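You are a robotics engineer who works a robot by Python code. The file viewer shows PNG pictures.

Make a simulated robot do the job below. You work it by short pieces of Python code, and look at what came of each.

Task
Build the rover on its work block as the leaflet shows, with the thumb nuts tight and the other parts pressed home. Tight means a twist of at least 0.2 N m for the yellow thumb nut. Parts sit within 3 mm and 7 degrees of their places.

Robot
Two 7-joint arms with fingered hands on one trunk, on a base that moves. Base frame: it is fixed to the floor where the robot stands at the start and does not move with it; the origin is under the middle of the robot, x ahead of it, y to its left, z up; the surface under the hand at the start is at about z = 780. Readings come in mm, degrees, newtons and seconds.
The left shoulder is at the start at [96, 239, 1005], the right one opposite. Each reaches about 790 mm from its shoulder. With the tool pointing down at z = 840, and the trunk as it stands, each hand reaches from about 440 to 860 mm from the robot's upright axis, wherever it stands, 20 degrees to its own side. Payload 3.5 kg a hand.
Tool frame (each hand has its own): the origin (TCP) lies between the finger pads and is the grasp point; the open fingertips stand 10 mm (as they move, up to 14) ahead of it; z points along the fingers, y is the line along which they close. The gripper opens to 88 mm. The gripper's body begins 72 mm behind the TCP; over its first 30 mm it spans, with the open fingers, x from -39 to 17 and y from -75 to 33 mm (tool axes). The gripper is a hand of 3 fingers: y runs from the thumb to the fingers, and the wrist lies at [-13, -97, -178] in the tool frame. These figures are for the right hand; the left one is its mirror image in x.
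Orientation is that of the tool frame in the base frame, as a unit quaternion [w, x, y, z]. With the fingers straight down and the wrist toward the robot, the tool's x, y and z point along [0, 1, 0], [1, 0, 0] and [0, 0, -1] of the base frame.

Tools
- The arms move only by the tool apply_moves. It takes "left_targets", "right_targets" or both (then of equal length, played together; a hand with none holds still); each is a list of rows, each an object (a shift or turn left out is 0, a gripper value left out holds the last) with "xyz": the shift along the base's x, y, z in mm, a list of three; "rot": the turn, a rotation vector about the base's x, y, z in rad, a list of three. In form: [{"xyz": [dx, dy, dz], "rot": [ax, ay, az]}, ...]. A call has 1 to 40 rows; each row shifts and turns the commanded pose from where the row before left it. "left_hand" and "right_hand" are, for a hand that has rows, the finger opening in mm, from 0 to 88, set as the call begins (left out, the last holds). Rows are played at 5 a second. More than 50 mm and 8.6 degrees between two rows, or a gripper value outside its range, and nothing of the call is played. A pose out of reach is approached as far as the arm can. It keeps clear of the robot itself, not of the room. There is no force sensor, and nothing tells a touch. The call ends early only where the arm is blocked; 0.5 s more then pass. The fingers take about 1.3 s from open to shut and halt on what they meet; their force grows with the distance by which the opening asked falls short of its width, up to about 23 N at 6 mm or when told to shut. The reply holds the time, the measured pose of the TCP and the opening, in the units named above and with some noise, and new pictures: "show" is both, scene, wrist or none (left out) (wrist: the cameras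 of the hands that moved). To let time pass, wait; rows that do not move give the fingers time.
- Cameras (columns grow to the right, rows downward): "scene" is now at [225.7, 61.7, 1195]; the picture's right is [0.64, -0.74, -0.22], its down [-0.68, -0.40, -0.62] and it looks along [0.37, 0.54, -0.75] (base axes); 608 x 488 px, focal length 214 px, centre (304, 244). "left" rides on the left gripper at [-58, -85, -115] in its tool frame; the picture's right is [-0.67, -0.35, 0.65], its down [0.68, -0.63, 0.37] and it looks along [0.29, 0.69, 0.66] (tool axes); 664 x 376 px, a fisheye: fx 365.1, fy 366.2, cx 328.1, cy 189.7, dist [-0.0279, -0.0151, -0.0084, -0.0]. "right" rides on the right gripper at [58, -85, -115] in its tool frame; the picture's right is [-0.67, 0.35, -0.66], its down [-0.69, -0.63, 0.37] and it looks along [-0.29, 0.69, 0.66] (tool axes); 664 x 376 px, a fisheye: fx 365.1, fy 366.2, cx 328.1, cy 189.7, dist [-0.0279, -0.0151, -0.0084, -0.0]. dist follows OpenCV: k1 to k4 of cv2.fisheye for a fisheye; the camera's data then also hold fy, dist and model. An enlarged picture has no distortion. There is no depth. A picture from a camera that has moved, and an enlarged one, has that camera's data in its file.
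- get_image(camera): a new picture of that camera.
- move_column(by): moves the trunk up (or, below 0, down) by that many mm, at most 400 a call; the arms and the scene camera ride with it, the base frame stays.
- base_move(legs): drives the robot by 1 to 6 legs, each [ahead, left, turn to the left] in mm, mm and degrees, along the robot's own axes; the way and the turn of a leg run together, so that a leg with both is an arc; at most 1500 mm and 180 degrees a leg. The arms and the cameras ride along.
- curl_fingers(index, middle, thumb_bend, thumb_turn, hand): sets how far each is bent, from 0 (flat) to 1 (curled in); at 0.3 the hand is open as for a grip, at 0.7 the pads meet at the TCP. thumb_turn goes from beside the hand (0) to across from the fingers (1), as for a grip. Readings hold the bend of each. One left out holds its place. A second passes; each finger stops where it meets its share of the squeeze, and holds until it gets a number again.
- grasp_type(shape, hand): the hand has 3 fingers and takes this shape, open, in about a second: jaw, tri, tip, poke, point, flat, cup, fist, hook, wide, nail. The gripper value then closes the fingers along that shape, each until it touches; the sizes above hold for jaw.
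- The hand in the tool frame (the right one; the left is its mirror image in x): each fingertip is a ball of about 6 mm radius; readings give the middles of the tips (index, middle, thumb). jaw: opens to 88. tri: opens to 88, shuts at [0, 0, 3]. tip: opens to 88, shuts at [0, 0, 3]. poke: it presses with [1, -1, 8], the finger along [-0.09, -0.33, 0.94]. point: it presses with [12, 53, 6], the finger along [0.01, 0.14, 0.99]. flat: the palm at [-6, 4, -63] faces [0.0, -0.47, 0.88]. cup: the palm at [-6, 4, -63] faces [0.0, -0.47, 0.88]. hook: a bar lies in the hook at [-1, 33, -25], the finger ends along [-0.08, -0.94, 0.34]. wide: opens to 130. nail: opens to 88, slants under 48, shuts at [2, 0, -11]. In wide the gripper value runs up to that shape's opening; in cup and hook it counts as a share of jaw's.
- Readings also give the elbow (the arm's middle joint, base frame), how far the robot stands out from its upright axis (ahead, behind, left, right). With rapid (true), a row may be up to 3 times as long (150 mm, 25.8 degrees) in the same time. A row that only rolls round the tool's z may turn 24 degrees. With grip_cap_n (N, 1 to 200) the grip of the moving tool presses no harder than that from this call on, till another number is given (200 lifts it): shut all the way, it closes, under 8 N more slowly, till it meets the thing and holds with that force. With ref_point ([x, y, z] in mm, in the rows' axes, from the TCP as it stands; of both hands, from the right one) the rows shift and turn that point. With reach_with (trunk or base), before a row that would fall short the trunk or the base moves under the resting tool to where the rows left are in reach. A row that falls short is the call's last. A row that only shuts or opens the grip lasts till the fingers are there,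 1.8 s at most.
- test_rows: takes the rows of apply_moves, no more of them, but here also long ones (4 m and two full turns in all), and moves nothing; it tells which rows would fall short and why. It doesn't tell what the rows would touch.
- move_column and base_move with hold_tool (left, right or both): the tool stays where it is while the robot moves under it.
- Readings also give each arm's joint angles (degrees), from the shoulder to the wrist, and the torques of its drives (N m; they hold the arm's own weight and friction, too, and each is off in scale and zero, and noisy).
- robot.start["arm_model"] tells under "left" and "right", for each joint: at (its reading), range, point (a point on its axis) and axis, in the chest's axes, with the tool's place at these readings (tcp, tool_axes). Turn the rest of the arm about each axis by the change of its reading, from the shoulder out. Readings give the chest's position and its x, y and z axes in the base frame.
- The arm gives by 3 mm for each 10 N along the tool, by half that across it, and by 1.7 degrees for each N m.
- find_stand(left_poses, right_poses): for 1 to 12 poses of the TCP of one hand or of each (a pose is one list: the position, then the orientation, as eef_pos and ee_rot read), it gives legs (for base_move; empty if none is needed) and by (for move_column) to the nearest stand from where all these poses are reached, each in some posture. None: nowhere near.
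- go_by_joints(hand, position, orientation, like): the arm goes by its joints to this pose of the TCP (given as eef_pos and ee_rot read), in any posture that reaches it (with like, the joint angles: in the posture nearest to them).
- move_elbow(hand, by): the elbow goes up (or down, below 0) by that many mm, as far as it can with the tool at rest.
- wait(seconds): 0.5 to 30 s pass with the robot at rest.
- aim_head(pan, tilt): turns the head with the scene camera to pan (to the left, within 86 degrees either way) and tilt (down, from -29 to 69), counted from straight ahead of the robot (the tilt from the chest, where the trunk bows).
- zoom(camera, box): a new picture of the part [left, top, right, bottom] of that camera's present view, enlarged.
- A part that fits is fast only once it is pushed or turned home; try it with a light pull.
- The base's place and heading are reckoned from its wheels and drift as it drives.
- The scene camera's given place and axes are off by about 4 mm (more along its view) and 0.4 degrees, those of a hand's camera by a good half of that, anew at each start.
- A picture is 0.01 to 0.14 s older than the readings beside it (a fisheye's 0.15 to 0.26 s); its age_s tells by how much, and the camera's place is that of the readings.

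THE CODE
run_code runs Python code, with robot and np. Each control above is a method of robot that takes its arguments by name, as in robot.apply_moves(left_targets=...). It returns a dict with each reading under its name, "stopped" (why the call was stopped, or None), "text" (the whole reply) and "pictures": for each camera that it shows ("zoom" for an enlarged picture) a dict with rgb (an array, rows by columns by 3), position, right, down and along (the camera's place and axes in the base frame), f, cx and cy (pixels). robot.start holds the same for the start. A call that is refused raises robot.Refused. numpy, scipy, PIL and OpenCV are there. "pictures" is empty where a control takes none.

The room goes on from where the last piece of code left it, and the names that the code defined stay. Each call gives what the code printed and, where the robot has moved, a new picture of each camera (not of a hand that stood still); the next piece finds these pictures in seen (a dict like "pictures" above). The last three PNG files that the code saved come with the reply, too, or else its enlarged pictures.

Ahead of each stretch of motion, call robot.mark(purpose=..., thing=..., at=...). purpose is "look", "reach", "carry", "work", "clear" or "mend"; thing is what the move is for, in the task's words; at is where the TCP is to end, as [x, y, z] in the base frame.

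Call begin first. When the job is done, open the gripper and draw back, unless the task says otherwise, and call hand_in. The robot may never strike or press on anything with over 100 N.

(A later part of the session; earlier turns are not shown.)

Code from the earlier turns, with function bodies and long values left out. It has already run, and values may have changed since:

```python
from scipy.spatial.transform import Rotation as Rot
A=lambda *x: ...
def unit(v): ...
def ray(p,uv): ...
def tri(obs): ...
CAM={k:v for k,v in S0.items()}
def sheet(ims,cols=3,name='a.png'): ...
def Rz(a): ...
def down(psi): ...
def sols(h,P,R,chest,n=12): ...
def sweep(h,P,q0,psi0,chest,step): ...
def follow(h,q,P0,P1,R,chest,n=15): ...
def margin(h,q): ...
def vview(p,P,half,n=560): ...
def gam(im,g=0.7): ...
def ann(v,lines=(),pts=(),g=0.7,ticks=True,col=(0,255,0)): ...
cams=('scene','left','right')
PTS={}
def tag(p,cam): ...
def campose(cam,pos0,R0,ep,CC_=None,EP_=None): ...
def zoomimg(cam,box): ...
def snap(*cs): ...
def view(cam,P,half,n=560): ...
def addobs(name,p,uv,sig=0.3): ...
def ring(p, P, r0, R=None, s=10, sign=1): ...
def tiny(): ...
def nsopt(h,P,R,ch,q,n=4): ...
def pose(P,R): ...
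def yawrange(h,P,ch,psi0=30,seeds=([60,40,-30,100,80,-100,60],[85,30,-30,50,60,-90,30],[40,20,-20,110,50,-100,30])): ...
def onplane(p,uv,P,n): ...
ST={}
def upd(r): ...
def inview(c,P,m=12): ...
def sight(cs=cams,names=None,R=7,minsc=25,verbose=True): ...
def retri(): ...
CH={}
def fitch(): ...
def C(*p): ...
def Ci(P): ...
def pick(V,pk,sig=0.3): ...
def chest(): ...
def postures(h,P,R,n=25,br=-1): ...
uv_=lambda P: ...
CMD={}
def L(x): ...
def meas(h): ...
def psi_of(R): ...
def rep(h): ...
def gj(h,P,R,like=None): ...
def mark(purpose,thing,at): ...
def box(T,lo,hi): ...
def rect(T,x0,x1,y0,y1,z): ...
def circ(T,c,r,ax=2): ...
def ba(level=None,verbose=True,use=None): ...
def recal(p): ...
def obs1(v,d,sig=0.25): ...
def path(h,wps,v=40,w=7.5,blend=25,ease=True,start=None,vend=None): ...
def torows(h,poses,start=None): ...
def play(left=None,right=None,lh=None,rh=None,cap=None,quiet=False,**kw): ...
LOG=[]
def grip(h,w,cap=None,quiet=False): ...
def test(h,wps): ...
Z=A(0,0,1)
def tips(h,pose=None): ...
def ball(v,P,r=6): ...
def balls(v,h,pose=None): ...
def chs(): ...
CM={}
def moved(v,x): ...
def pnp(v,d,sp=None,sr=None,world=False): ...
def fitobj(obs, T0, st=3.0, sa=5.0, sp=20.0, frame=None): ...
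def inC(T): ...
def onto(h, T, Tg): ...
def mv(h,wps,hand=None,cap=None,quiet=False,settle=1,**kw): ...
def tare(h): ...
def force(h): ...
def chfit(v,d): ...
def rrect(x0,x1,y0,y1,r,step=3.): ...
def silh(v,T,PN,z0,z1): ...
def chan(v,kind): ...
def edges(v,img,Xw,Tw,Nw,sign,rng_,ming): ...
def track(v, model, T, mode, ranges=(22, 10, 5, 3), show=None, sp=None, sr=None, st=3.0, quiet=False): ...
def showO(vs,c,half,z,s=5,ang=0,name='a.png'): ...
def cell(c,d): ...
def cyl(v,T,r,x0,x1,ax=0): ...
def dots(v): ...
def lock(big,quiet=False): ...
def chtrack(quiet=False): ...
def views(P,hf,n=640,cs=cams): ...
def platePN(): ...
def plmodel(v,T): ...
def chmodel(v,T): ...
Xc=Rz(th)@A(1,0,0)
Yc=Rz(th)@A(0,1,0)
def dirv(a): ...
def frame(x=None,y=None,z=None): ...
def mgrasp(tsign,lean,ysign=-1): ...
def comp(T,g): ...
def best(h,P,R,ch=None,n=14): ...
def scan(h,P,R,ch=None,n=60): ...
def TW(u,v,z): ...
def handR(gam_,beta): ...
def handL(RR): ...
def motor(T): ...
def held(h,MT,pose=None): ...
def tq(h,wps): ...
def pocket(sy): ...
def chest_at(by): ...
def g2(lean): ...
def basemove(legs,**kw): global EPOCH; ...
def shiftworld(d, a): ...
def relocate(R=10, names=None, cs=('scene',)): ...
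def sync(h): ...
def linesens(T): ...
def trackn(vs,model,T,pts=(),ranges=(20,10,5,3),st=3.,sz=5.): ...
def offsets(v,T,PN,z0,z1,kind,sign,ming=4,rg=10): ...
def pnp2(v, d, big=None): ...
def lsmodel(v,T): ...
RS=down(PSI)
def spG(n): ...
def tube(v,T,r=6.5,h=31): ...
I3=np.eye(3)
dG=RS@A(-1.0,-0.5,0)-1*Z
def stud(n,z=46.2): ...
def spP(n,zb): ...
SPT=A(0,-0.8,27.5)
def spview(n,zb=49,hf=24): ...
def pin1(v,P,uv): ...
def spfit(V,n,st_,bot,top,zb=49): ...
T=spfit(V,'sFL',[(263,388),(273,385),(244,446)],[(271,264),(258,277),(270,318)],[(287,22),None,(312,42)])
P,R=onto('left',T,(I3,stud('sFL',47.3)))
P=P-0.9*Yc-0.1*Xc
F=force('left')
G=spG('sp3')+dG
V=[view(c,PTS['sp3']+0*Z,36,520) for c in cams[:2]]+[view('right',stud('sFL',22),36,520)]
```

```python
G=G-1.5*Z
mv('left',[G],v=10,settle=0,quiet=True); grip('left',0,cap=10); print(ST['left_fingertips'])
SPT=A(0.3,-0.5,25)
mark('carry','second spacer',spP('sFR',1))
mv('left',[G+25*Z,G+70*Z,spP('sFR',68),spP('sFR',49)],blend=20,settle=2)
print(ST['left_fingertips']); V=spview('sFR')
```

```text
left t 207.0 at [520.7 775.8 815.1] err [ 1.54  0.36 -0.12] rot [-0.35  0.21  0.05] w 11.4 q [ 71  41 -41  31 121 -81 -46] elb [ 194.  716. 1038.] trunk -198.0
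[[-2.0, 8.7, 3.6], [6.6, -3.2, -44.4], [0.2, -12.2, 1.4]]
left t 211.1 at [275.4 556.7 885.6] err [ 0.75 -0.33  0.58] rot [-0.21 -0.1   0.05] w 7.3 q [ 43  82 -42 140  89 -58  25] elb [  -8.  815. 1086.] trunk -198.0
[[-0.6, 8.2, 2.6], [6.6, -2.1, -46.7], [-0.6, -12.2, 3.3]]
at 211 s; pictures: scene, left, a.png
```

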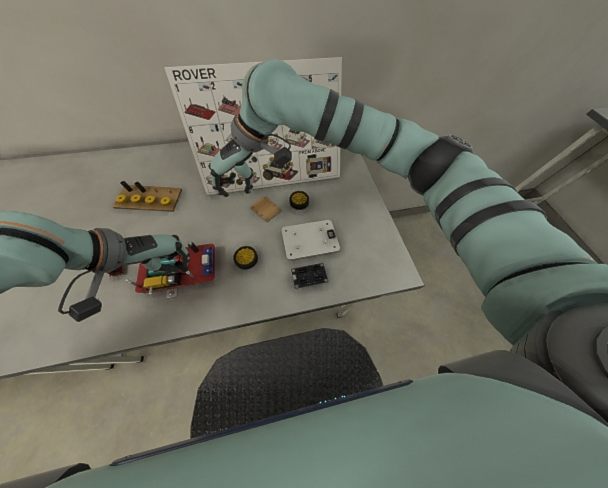

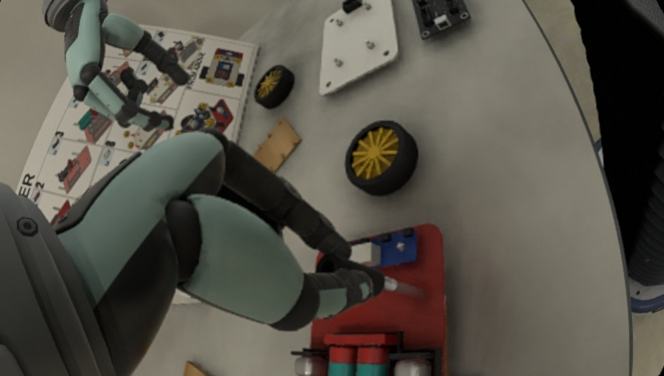

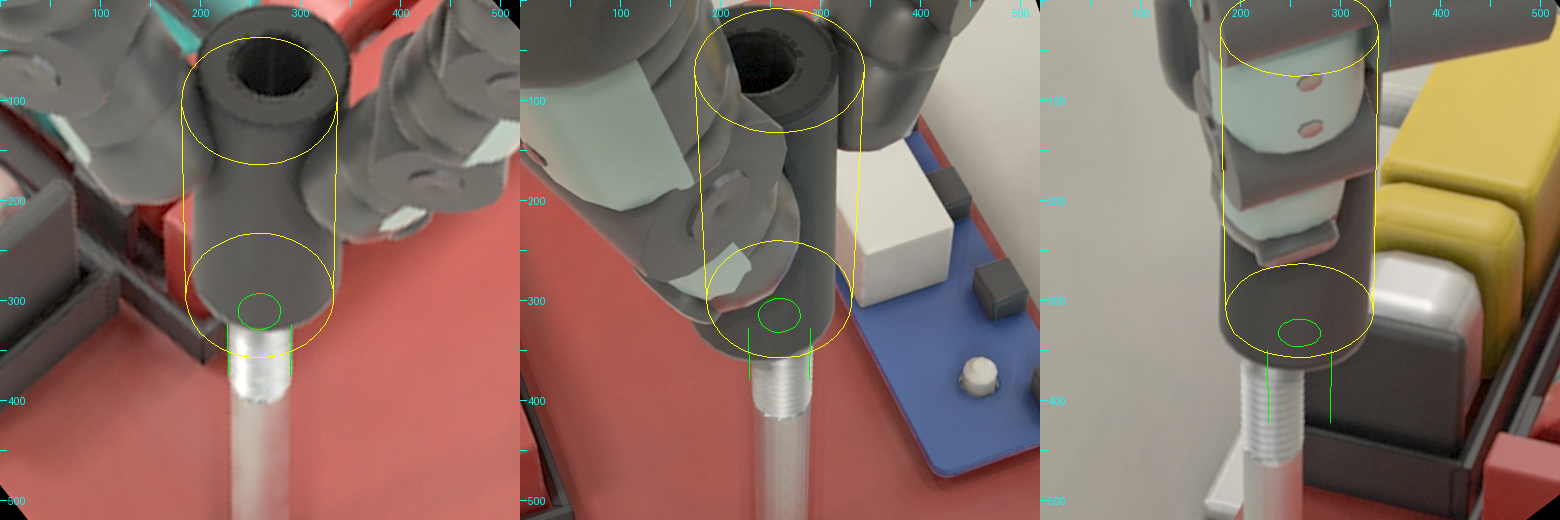

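```python
T=spfit(V,'sFR',[(260,378),(262,394),(232,446)],[(266.5,268),(241,303),(254,322)],[(274,65),(236,62),None])
SPT2=CMD['left'][1].T@(T[1]-CMD['left'][0]); print(SPT2)
def putspacer(n,T,name):
    P,R=onto('left',T,(I3,stud(n,47.5))); mark('work',name,P-45*Z)
    mv('left',[(P+1.5*Z,R),P],v=2.5,w=2,quiet=True,settle=0); tare('left')
    mv('left',[P-7*Z],v=3,quiet=True,settle=0); F=force('left')
    if F[2]<-3.5: print('blocked'); return None
    mv('left',[P-45*Z],v=12,vend=4,quiet=True,settle=0); force('left')
    mark('clear',name,P+10*Z); grip('left',19,quiet=True); mv('left',[P+10*Z],quiet=True,settle=0,vend=25); return P
def getspacer(k,n,name,RSp=None):
    G=spG(k)+dG-1.5*Z; mark('reach',name,G)
    mv('left',[(G+75*Z,RS),G+20*Z,G],hand=26,cap=10,blend=30,settle=0,vend=6); grip('left',0,cap=10,quiet=True); print(ST['left_gripper_width'],ST['left_fingertips'])
    mark('carry',name,spP(n,1)); mv('left',[G+25*Z,G+70*Z,spP(n,68),spP(n,49.5)],blend=20,settle=2)
if putspacer('sFR',T,'second spacer') is not None:
    SPT=SPT2.copy(); print(tq('left',[spG('sp2')+75*Z,spG('sp2')+dG-1.5*Z]))
    getspacer('sp2','sRL','third spacer'); chtrack(); V=spview('sRL',49.5)
```

```text
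foot [-1.51  1.86 50.77] [0.55 0.46 0.14] lean [0.22 2.09] [0.43 0.43] len 31.5
[ 2.67 -0.82 23.23]
  push(chassis axes) [ 1.3  0.4 -1.6] moved [ 0.05  0.13 -6.16] asked [ 0.  0. -7.] tips [[-0.6, 8.2, 2.6], [6.6, -2.1, -46.7], [-0.6, -12.2, 3.3]]
  push(chassis axes) [-0.3  1.2 -0.3] moved [ -0.01  -0.37 -44.4 ] asked [  0.   0. -45.] tips [[-0.6, 8.2, 2.6], [6.6, -2.1, -46.7], [-1.1, -11.6, 1.4]]
left hand would fall short: row 2 (row 2: the arm is stretched; short by 56.0 mm and 0.0 degrees; the last pose is in reach with the trunk moved by -1
NOTE ['left hand out of reach, approached as far as the arm can: row 11 (row 11: the arm is stretched; short by 6.0 mm and 0.0 degrees)']
left t 220.0 at [514.7 815.4 872.8] err [-0.76  0.23 57.58] rot [-0.26 -0.25  0.31] w 24.8 q [ 84  38 -44   6 129 -92 -55] elb [ 232.  693. 1098.] trunk -198.0
0.0 [[-3.6, 2.6, 2.4], [7.1, -2.8, -41.7], [1.1, -5.2, 2.1]]
left t 224.6 at [300.2 686.4 942.2] err [-4.89 -3.38 58.45] rot [ 0.05 -0.1   0.16] w 0.0 q [ 36  94 -26 119 126 -61 -11] elb [ -49.  813. 1139.] trunk -198.0
chassis shift [-0.16  0.53 -0.  ] 0.14 87
at 225 s; pictures: scene, left, a.png
```

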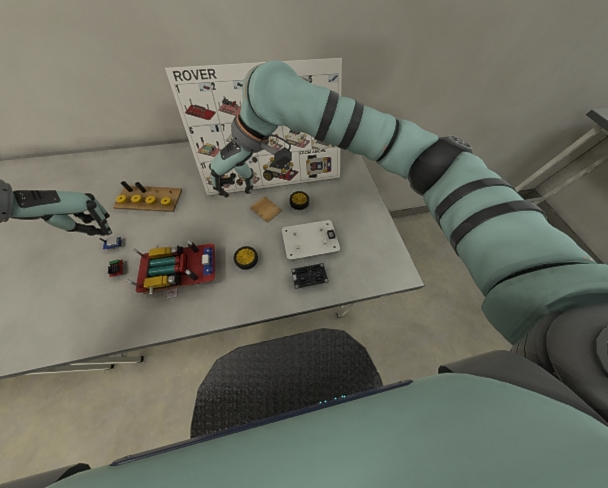

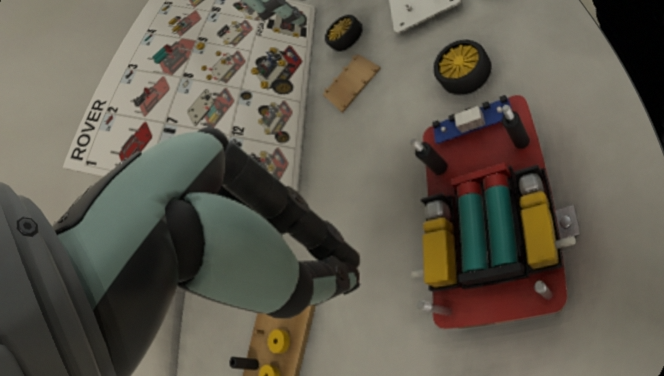

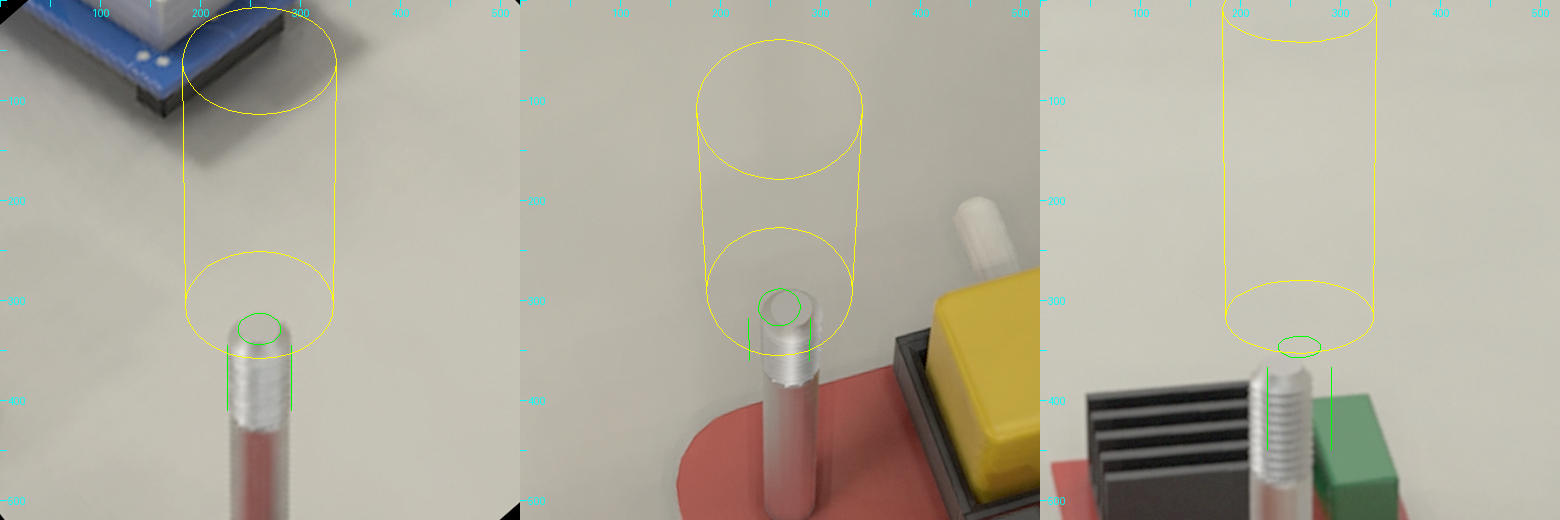

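```python
sync('left'); rep('left')
_play=play
def play(**kw):
    n=len(LOG); ok=_play(**kw)
    for r in LOG[n:]:
        if r.get('stopped') or 'out of reach' in r['text'] or 'fell short' in r['text']: raise RuntimeError('short or stopped')
    return ok
def must(h,wps):
    t=tq(h,wps)
    if not t.startswith('every row'): raise RuntimeError(t)
for psi in (0,15,30,45):
    for k in ('sp2','sp1'): print(psi,k,tq('left',[(spG(k)+75*Z,down(psi)),spG(k)-2.5*Z])[:110],best('left',spG(k)-2.5*Z,down(psi),n=8)[:1])
tiny()
```

```text
sync left [-3.42 -3.4  58.65] read [-1.47  0.03 -0.2 ]
left t 224.6 at [300.2 686.4 942.2] err [-1.47  0.03 -0.2 ] rot [ 0.05 -0.1   0.16] w 0.0 q [ 36  94 -26 119 126 -61 -11] elb [ -49.  813. 1139.] trunk -198.0
0 sp2 every row is in reach [(51, [60, 47, -34, 54, 86, -63, 3], 1009)]
0 sp1 every row is in reach [(39, [73, 53, -69, 42, 118, -48, -13], 1062)]
15 sp2 every row is in reach [(58, [55, 43, -24, 61, 67, -69, 26], 983)]
15 sp1 every row is in reach [(46, [58, 23, 23, 51, 39, -81, 1], 956)]
30 sp2 every row is in reach [(62, [61, 50, -44, 64, 64, -66, 56], 1016)]
30 sp1 every row is in reach [(26, [75, 3, 77, 57, -14, -72, -13], 994)]
45 sp2 every row is in reach [(62, [73, 54, -70, 65, 68, -66, 84], 1063)]
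45 sp1 every row is in reach [(54, [59, 42, -28, 57, 52, -76, 63], 992)]
at 225 s; pictures: scene, a.png
```

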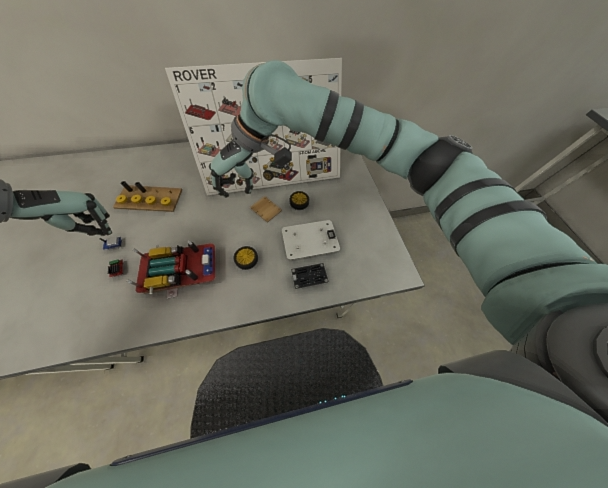

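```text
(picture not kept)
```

```python
RP=down(10); dW=RS@A(-1.0,-0.5,0)-2.5*Z; G=spG('sp2')+dW; RS=down(-65)
must('left',[(G+75*Z,RP),G,G+70*Z,(spP('sRL',68),RS),spP('sRL',0)])
mark('mend','third spacer',G)
mv('left',[(G+70*Z,RP),G+20*Z],hand=26,cap=10,blend=30,settle=2)
snap()
V=[view(c,PTS['sp2']+0*Z,36,520) for c in cams[:2]]
sheet([ann(v,tube(v,(I3,PTS['sp2']-31.5*Z),6.9,31.5)+[(l,(255,255,0)) for l in balls(v,'left')]) for v in V],3)
```

```text
left t 227.7 at [516.5 814.7 834.1] err [ 1.04 -0.47 -1.12] rot [-0.01  0.16 -0.02] w 24.9 q [ 62  55 -46  64  82 -60  26] elb [ 128.  769. 1036.] trunk -198.0
at 228 s; pictures: scene, left, a.png
```

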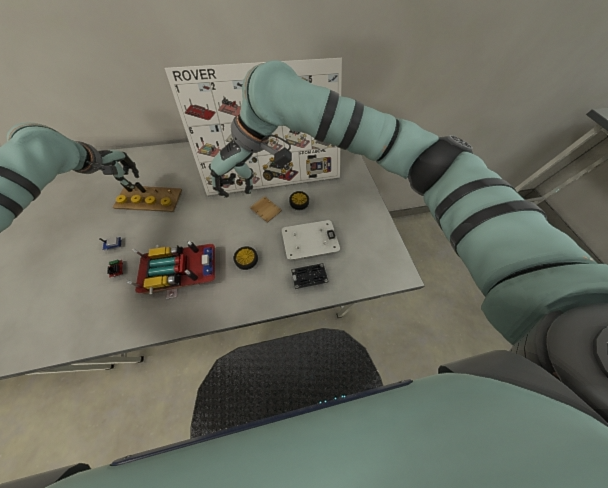

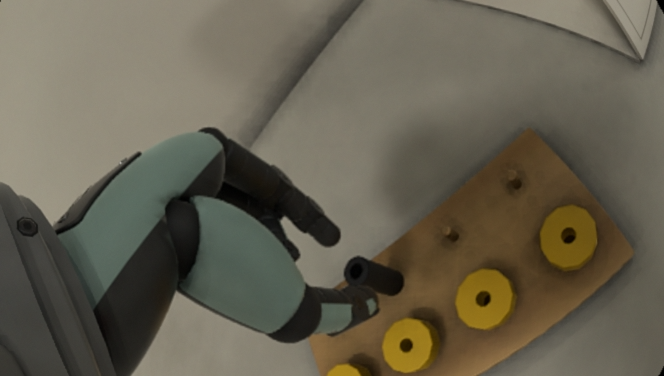

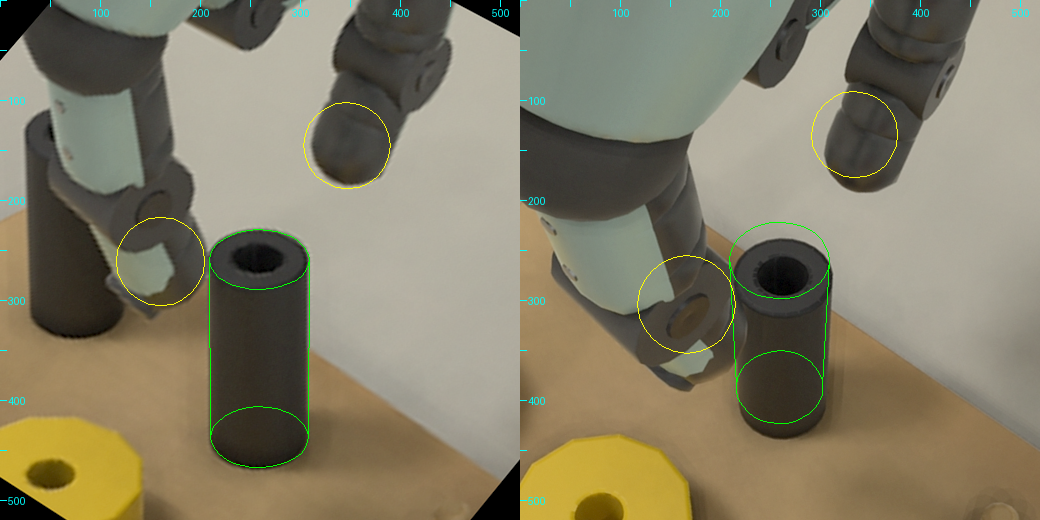

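```python
dW=dW+RP@A(0.9,0,0); G=spG('sp2')+dW; SPT=A(1,-0.8,24)
mv('left',[G],v=10,settle=0,quiet=True); grip('left',0,cap=10,quiet=True); print(ST['left_gripper_width'],ST['left_fingertips'])
assert ST['left_gripper_width']>5
mark('carry','third spacer',spP('sRL',1)); mv('left',[G+25*Z,G+70*Z,(spP('sRL',68),RS),spP('sRL',49)],blend=20,settle=2)
V=spview('sRL',49)
```

```text
9.8 [[0.6, 10.2, 2.8], [7.0, -3.5, -43.9], [0.3, -9.9, 2.5]]
left t 234.1 at [307.  693.3 884.5] err [1.11 1.74 0.48] rot [ 0.02 -0.11 -0.04] w 7.7 q [ 38  79 -29 106 135 -81 -36] elb [ -14.  813. 1069.] trunk -198.0
at 234 s; pictures: scene, left, a.png
```

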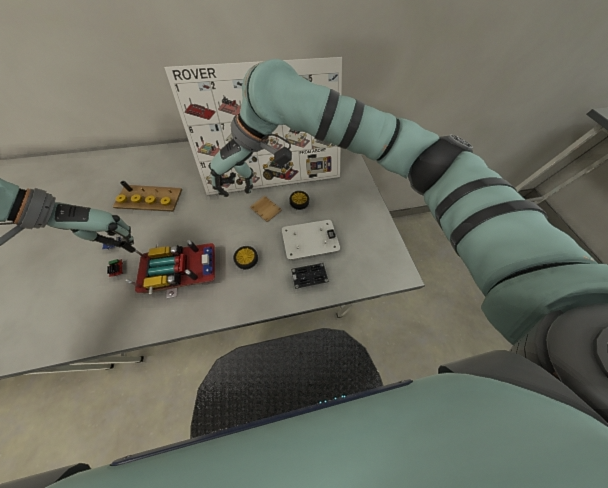

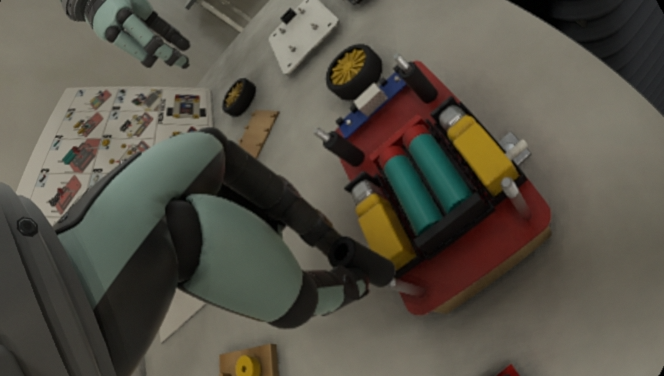

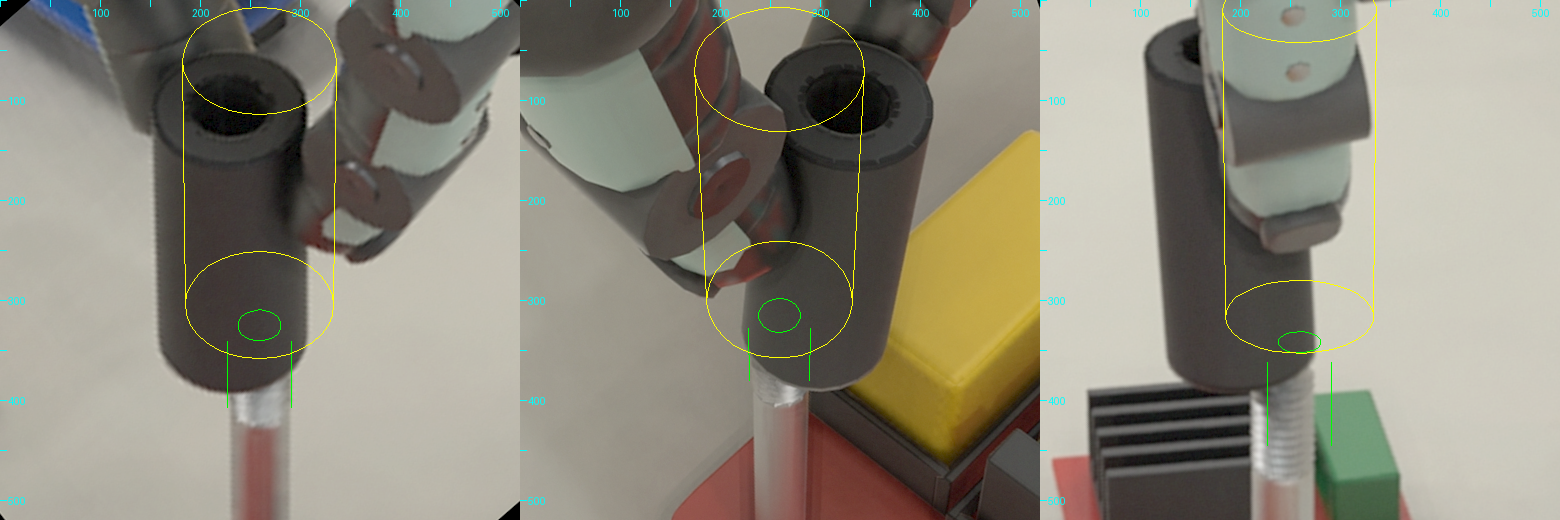

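```python
T=spfit(V,'sRL',[(261,406),(260,381),(243,470)],[(233.5,340),(295,332),(201,355)],[(230,108),(329,103),(183,55)])
print(CMD['left'][1].T@(T[1]-CMD['left'][0]),ST['left_fingertips'])
P,R=onto('left',T,(I3,stud('sRL',47.5)))
mv('left',[(P+1*Z,R),P],v=2.5,w=2.5,quiet=True,settle=2)
V=spview('sRL',47.5)
```

```text
foot [ 0.39 -4.02 48.49] [0.28 0.26 0.34] lean [ 2.65 -2.63] [0.12 0.4  0.3 ] len 31.9
[-3.04 -0.84 24.51] [[-1.1, 10.5, 2.9], [6.6, -2.0, -48.5], [0.3, -9.9, 2.5]]
at 235 s; pictures: scene, left, a.png
```

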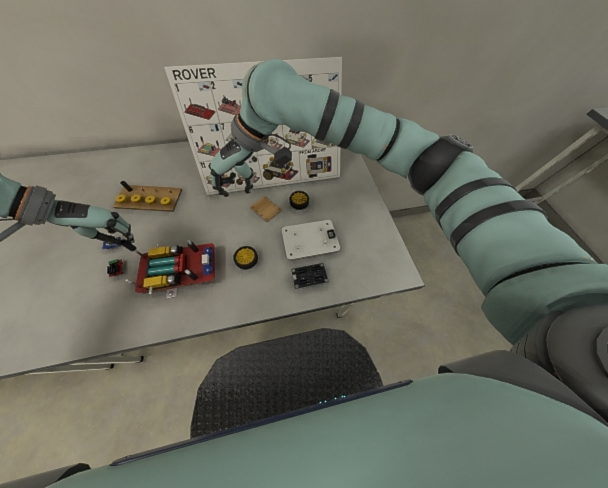

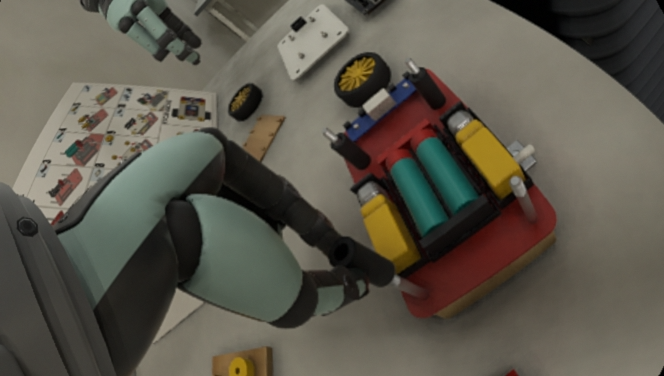

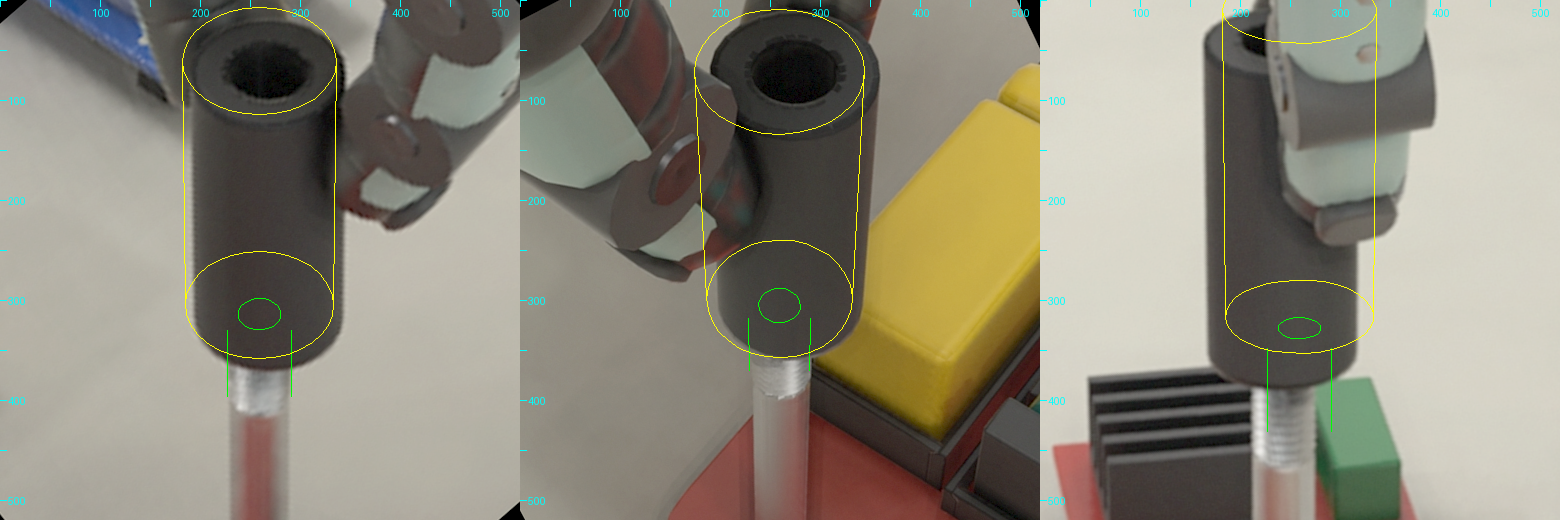

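```python
def slide(P,name,depth=43.5):
    mark('work',name,P-depth*Z); tare('left')
    mv('left',[P,P-7*Z],v=3,quiet=True,settle=0,blend=0); F=force('left'); assert F[2]>-3.5
    mv('left',[P-depth*Z],v=12,vend=4,quiet=True,settle=0); force('left')
    mark('clear',name,P+10*Z); grip('left',18,quiet=True); mv('left',[P+10*Z],quiet=True,settle=0,vend=25)
slide(P-0.9*Xc+0.2*Yc,'third spacer')
dW=dW-RP@A(1.3,0,0); G=spG('sp1')+dW; SPT=A(0,-0.8,24.5)
must('left',[(G+75*Z,RP),G,G+70*Z,(spP('sRR',68),RS),spP('sRR',0)])
mark('reach','fourth spacer',G)
mv('left',[(G+70*Z,RP),G+20*Z,G],hand=26,cap=10,blend=30,settle=0,vend=6,quiet=True); grip('left',0,cap=10,quiet=True); print(ST['left_gripper_width'],ST['left_fingertips'])
assert ST['left_gripper_width']>5
snap('scene'); chtrack()
mark('carry','fourth spacer',spP('sRR',1)); mv('left',[G+25*Z,G+70*Z,(spP('sRR',70),RS),spP('sRR',49.5)],blend=20,settle=2)
V=spview('sRR',49.5)
```

```text
push(chassis axes) [ 0.6 -0.1 -0.4] moved [-0.32  0.05 -6.84] asked [-0.9   0.18 -7.  ] tips [[-1.1, 10.5, 2.9], [6.6, -2.0, -48.5], [0.3, -9.9, 2.5]]
  push(chassis axes) [ 0.3 -0.5 -0. ] moved [ -1.36   0.14 -43.75] asked [ -0.9    0.18 -43.5 ] tips [[-1.1, 10.5, 2.9], [6.6, -2.0, -48.5], [0.3, -9.9, 2.5]]
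7.2 [[-0.5, 7.7, 3.1], [7.0, -2.0, -44.1], [0.2, -11.3, 2.5]]
chassis shift [-0.06  0.09 -0.  ] 0.03 79
left t 250.5 at [237.6 669.1 886.2] err [0.2  0.85 1.18] rot [ 0.09  0.14 -0.04] w 0.0 q [ 22  94 -23 121 137 -66 -43] elb [ -70.  816. 1126.] trunk -198.0
at 250 s; pictures: scene, left, a.png
```

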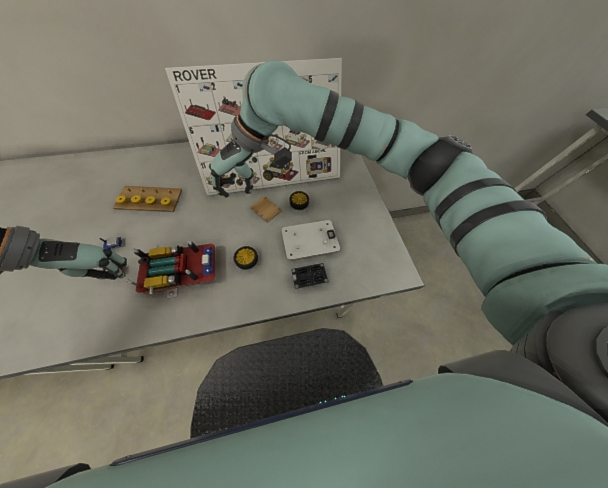

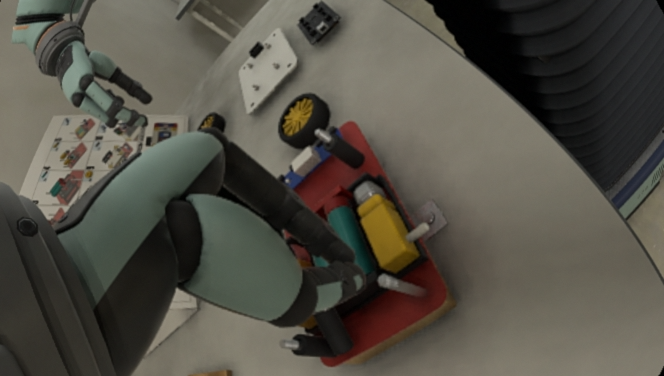

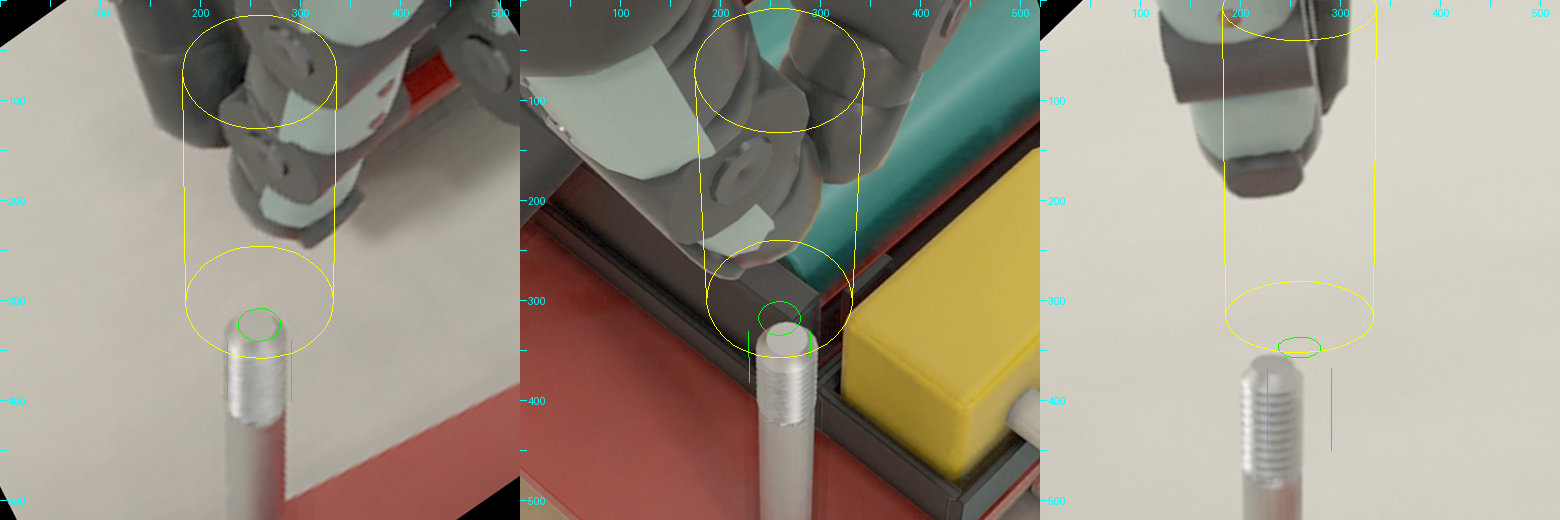

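```python
V=[view(c,C(-50,25,15),70,640) for c in cams]
sheet([ann(v,g=0.55) for v in V],3)
```

```text
at 250 s; pictures: a.png
```

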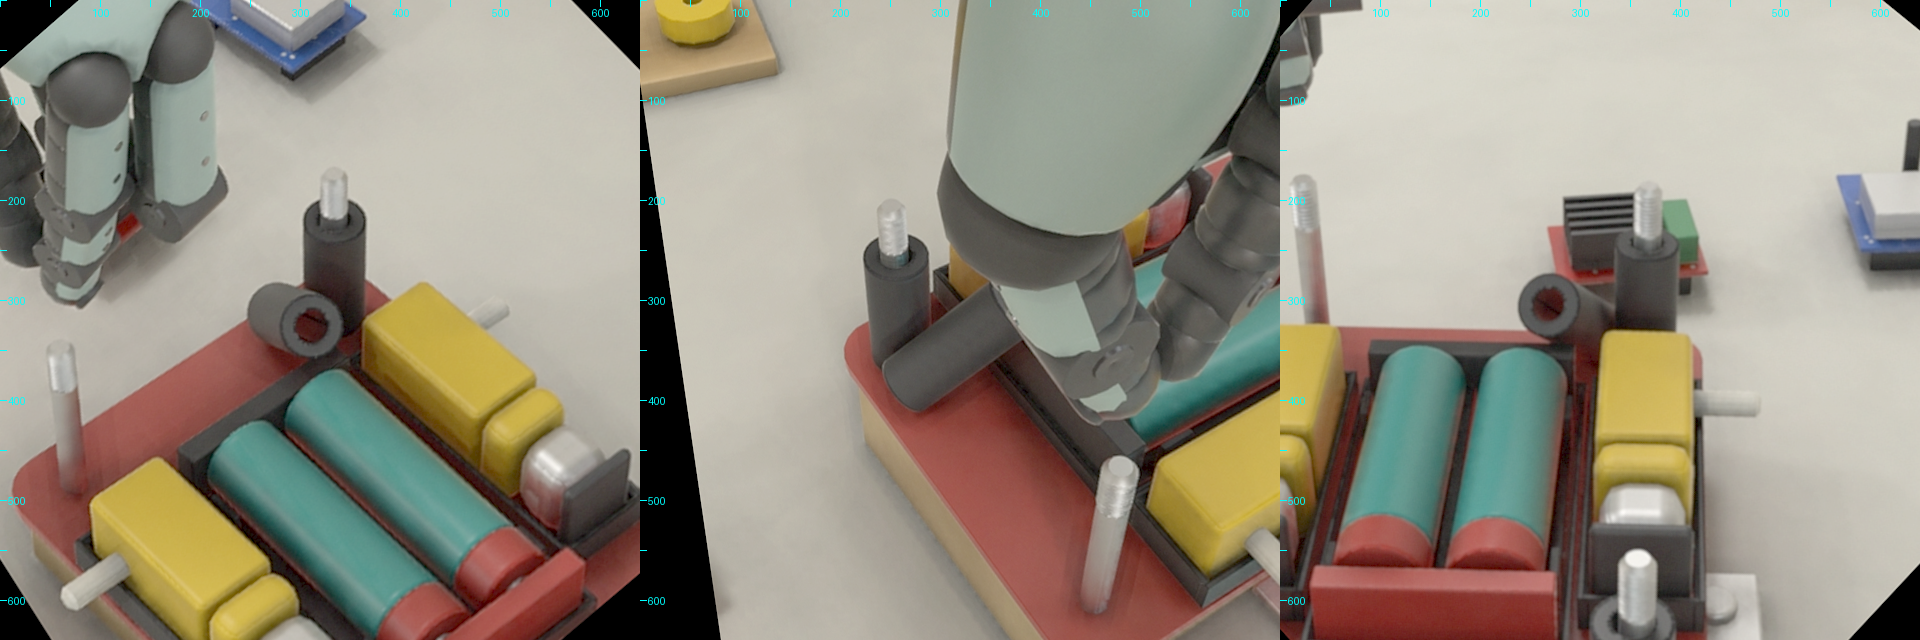

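```python
import inspect
snap()
V=[view(c,C(-50,15,15),45,640) for c in cams]
sheet([gam(v['rgb'],0.6) if False else ann(v,[],g=0.6) for v in V],3,'a.png')
sheet([CAM[c]['rgb'] for c in cams],3,'b.png')
print(ST['text'] if 'text' in ST else ST.keys())
```

```text
dict_keys(['stopped', 't', 'left_eef_pos', 'left_ee_rot', 'left_gripper_width', 'left_shape', 'left_bend', 'left_fingertips', 'left_joint angles', 'left_joint torques', 'left_elbow', 'right_eef_pos', 'right_ee_rot', 'right_gripper_width', 'right_shape', 'right_bend', 'right_fingertips', 'right_joint angles', 'right_joint torques', 'right_elbow', 'trunk travel left (down, up)', 'robot x, y, heading', 'stands out', 'chest position', 'chest axes', 'head pan, tilt', 'arm_model', "right joints allow a turn about the tool's z of", "left joints allow a turn about the tool's z of", 'left hand out of reach, approached as far as the arm can'])
at 250 s; pictures: a.png, b.png
```

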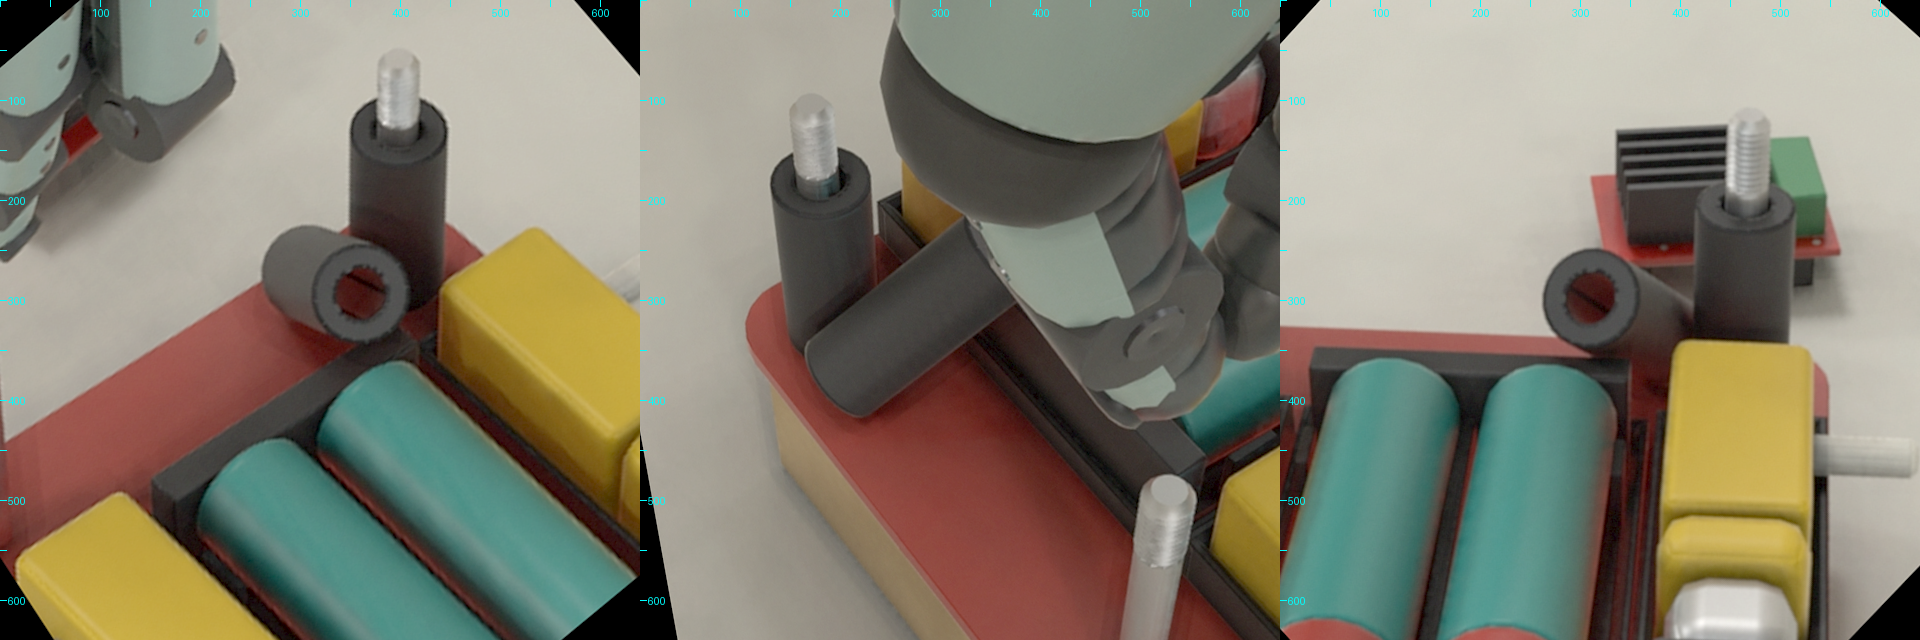

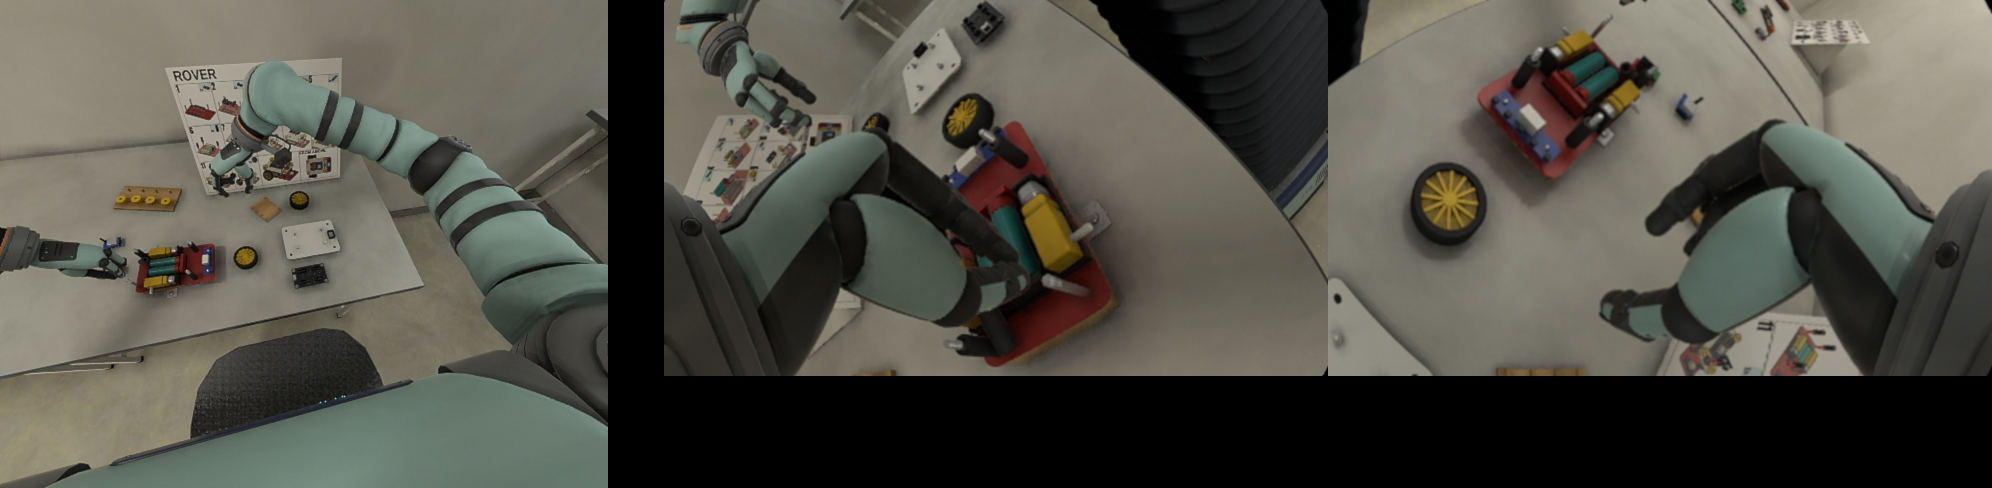

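```python
W=[pin1(v,stud('sRL',46.2),u) for v,u in zip(V,[(399,60),(172,106),(468,118)])]
t,rt=tri([(W[0],(361,291)),(W[2],(311,297))]); b,rb=tri([(W[0],(309,272)),(W[1],(197,379))])
print(Ci(t),rt,Ci(b),rb,np.linalg.norm(t-b))
ax=unit(t-b); SD=(Rot.from_rotvec(unit(np.cross(Z,ax))*np.arccos(ax[2])).as_matrix(),b)
sheet([ann(v,[(l,(255,255,0)) for l in tube(v,SD,6.9,31.5)]+tube(v,(I3,stud('sRL',0)),6.9,31.5)+cyl(v,(I3,stud('sRR',0)),3,0,46.2,2),g=0.6) for v in W],3,'a.png')
print(Rz(CH['th']).T@ax, CM)
```

```text
[-42.66  16.35  26.62] [0.07 0.07] [-64.72  25.37   4.49] [0.05 0.05] 32.525570464217466
[ 0.68 -0.28  0.68] {'sRL': array([-58.7,  36.7,  46.2]), 'hRL': array([-44.  ,  24.25,   4.55]), 'sRR': array([-58.7, -36.7,  46.2]), 'hRR': array([-44.  , -24.25,   4.55]), 'sFL': array([58.7, 36.7, 46.2]), 'hFL': array([38.05, 24.25,  4.55]), 'sFR': array([ 58.7, -36.7,  46.2]), 'hFR': array([ 38.05, -24.25,   4.55]), 'pL': array([88.3, 25.9,  8.5]), 'mLro': array([-42.2,  48.9,   7.6]), 'mLfo': array([27.2, 48.9,  7.6]), 'mLfi': array([27.2, 25.6,  7.6]), 'mLri': array([-42.2,  25.6,   7.6]), 'pR': array([ 88.3, -25.9,   8.5]), 'mRro': array([-42.2, -48.9,   7.6]), 'mRfo': array([ 27.2, -48.9,   7.6]), 'mRfi': array([ 27.2, -25.6,   7.6]), 'mRri': array([-42.2, -25.6,   7.6])}
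at 250 s; pictures: a.png
```

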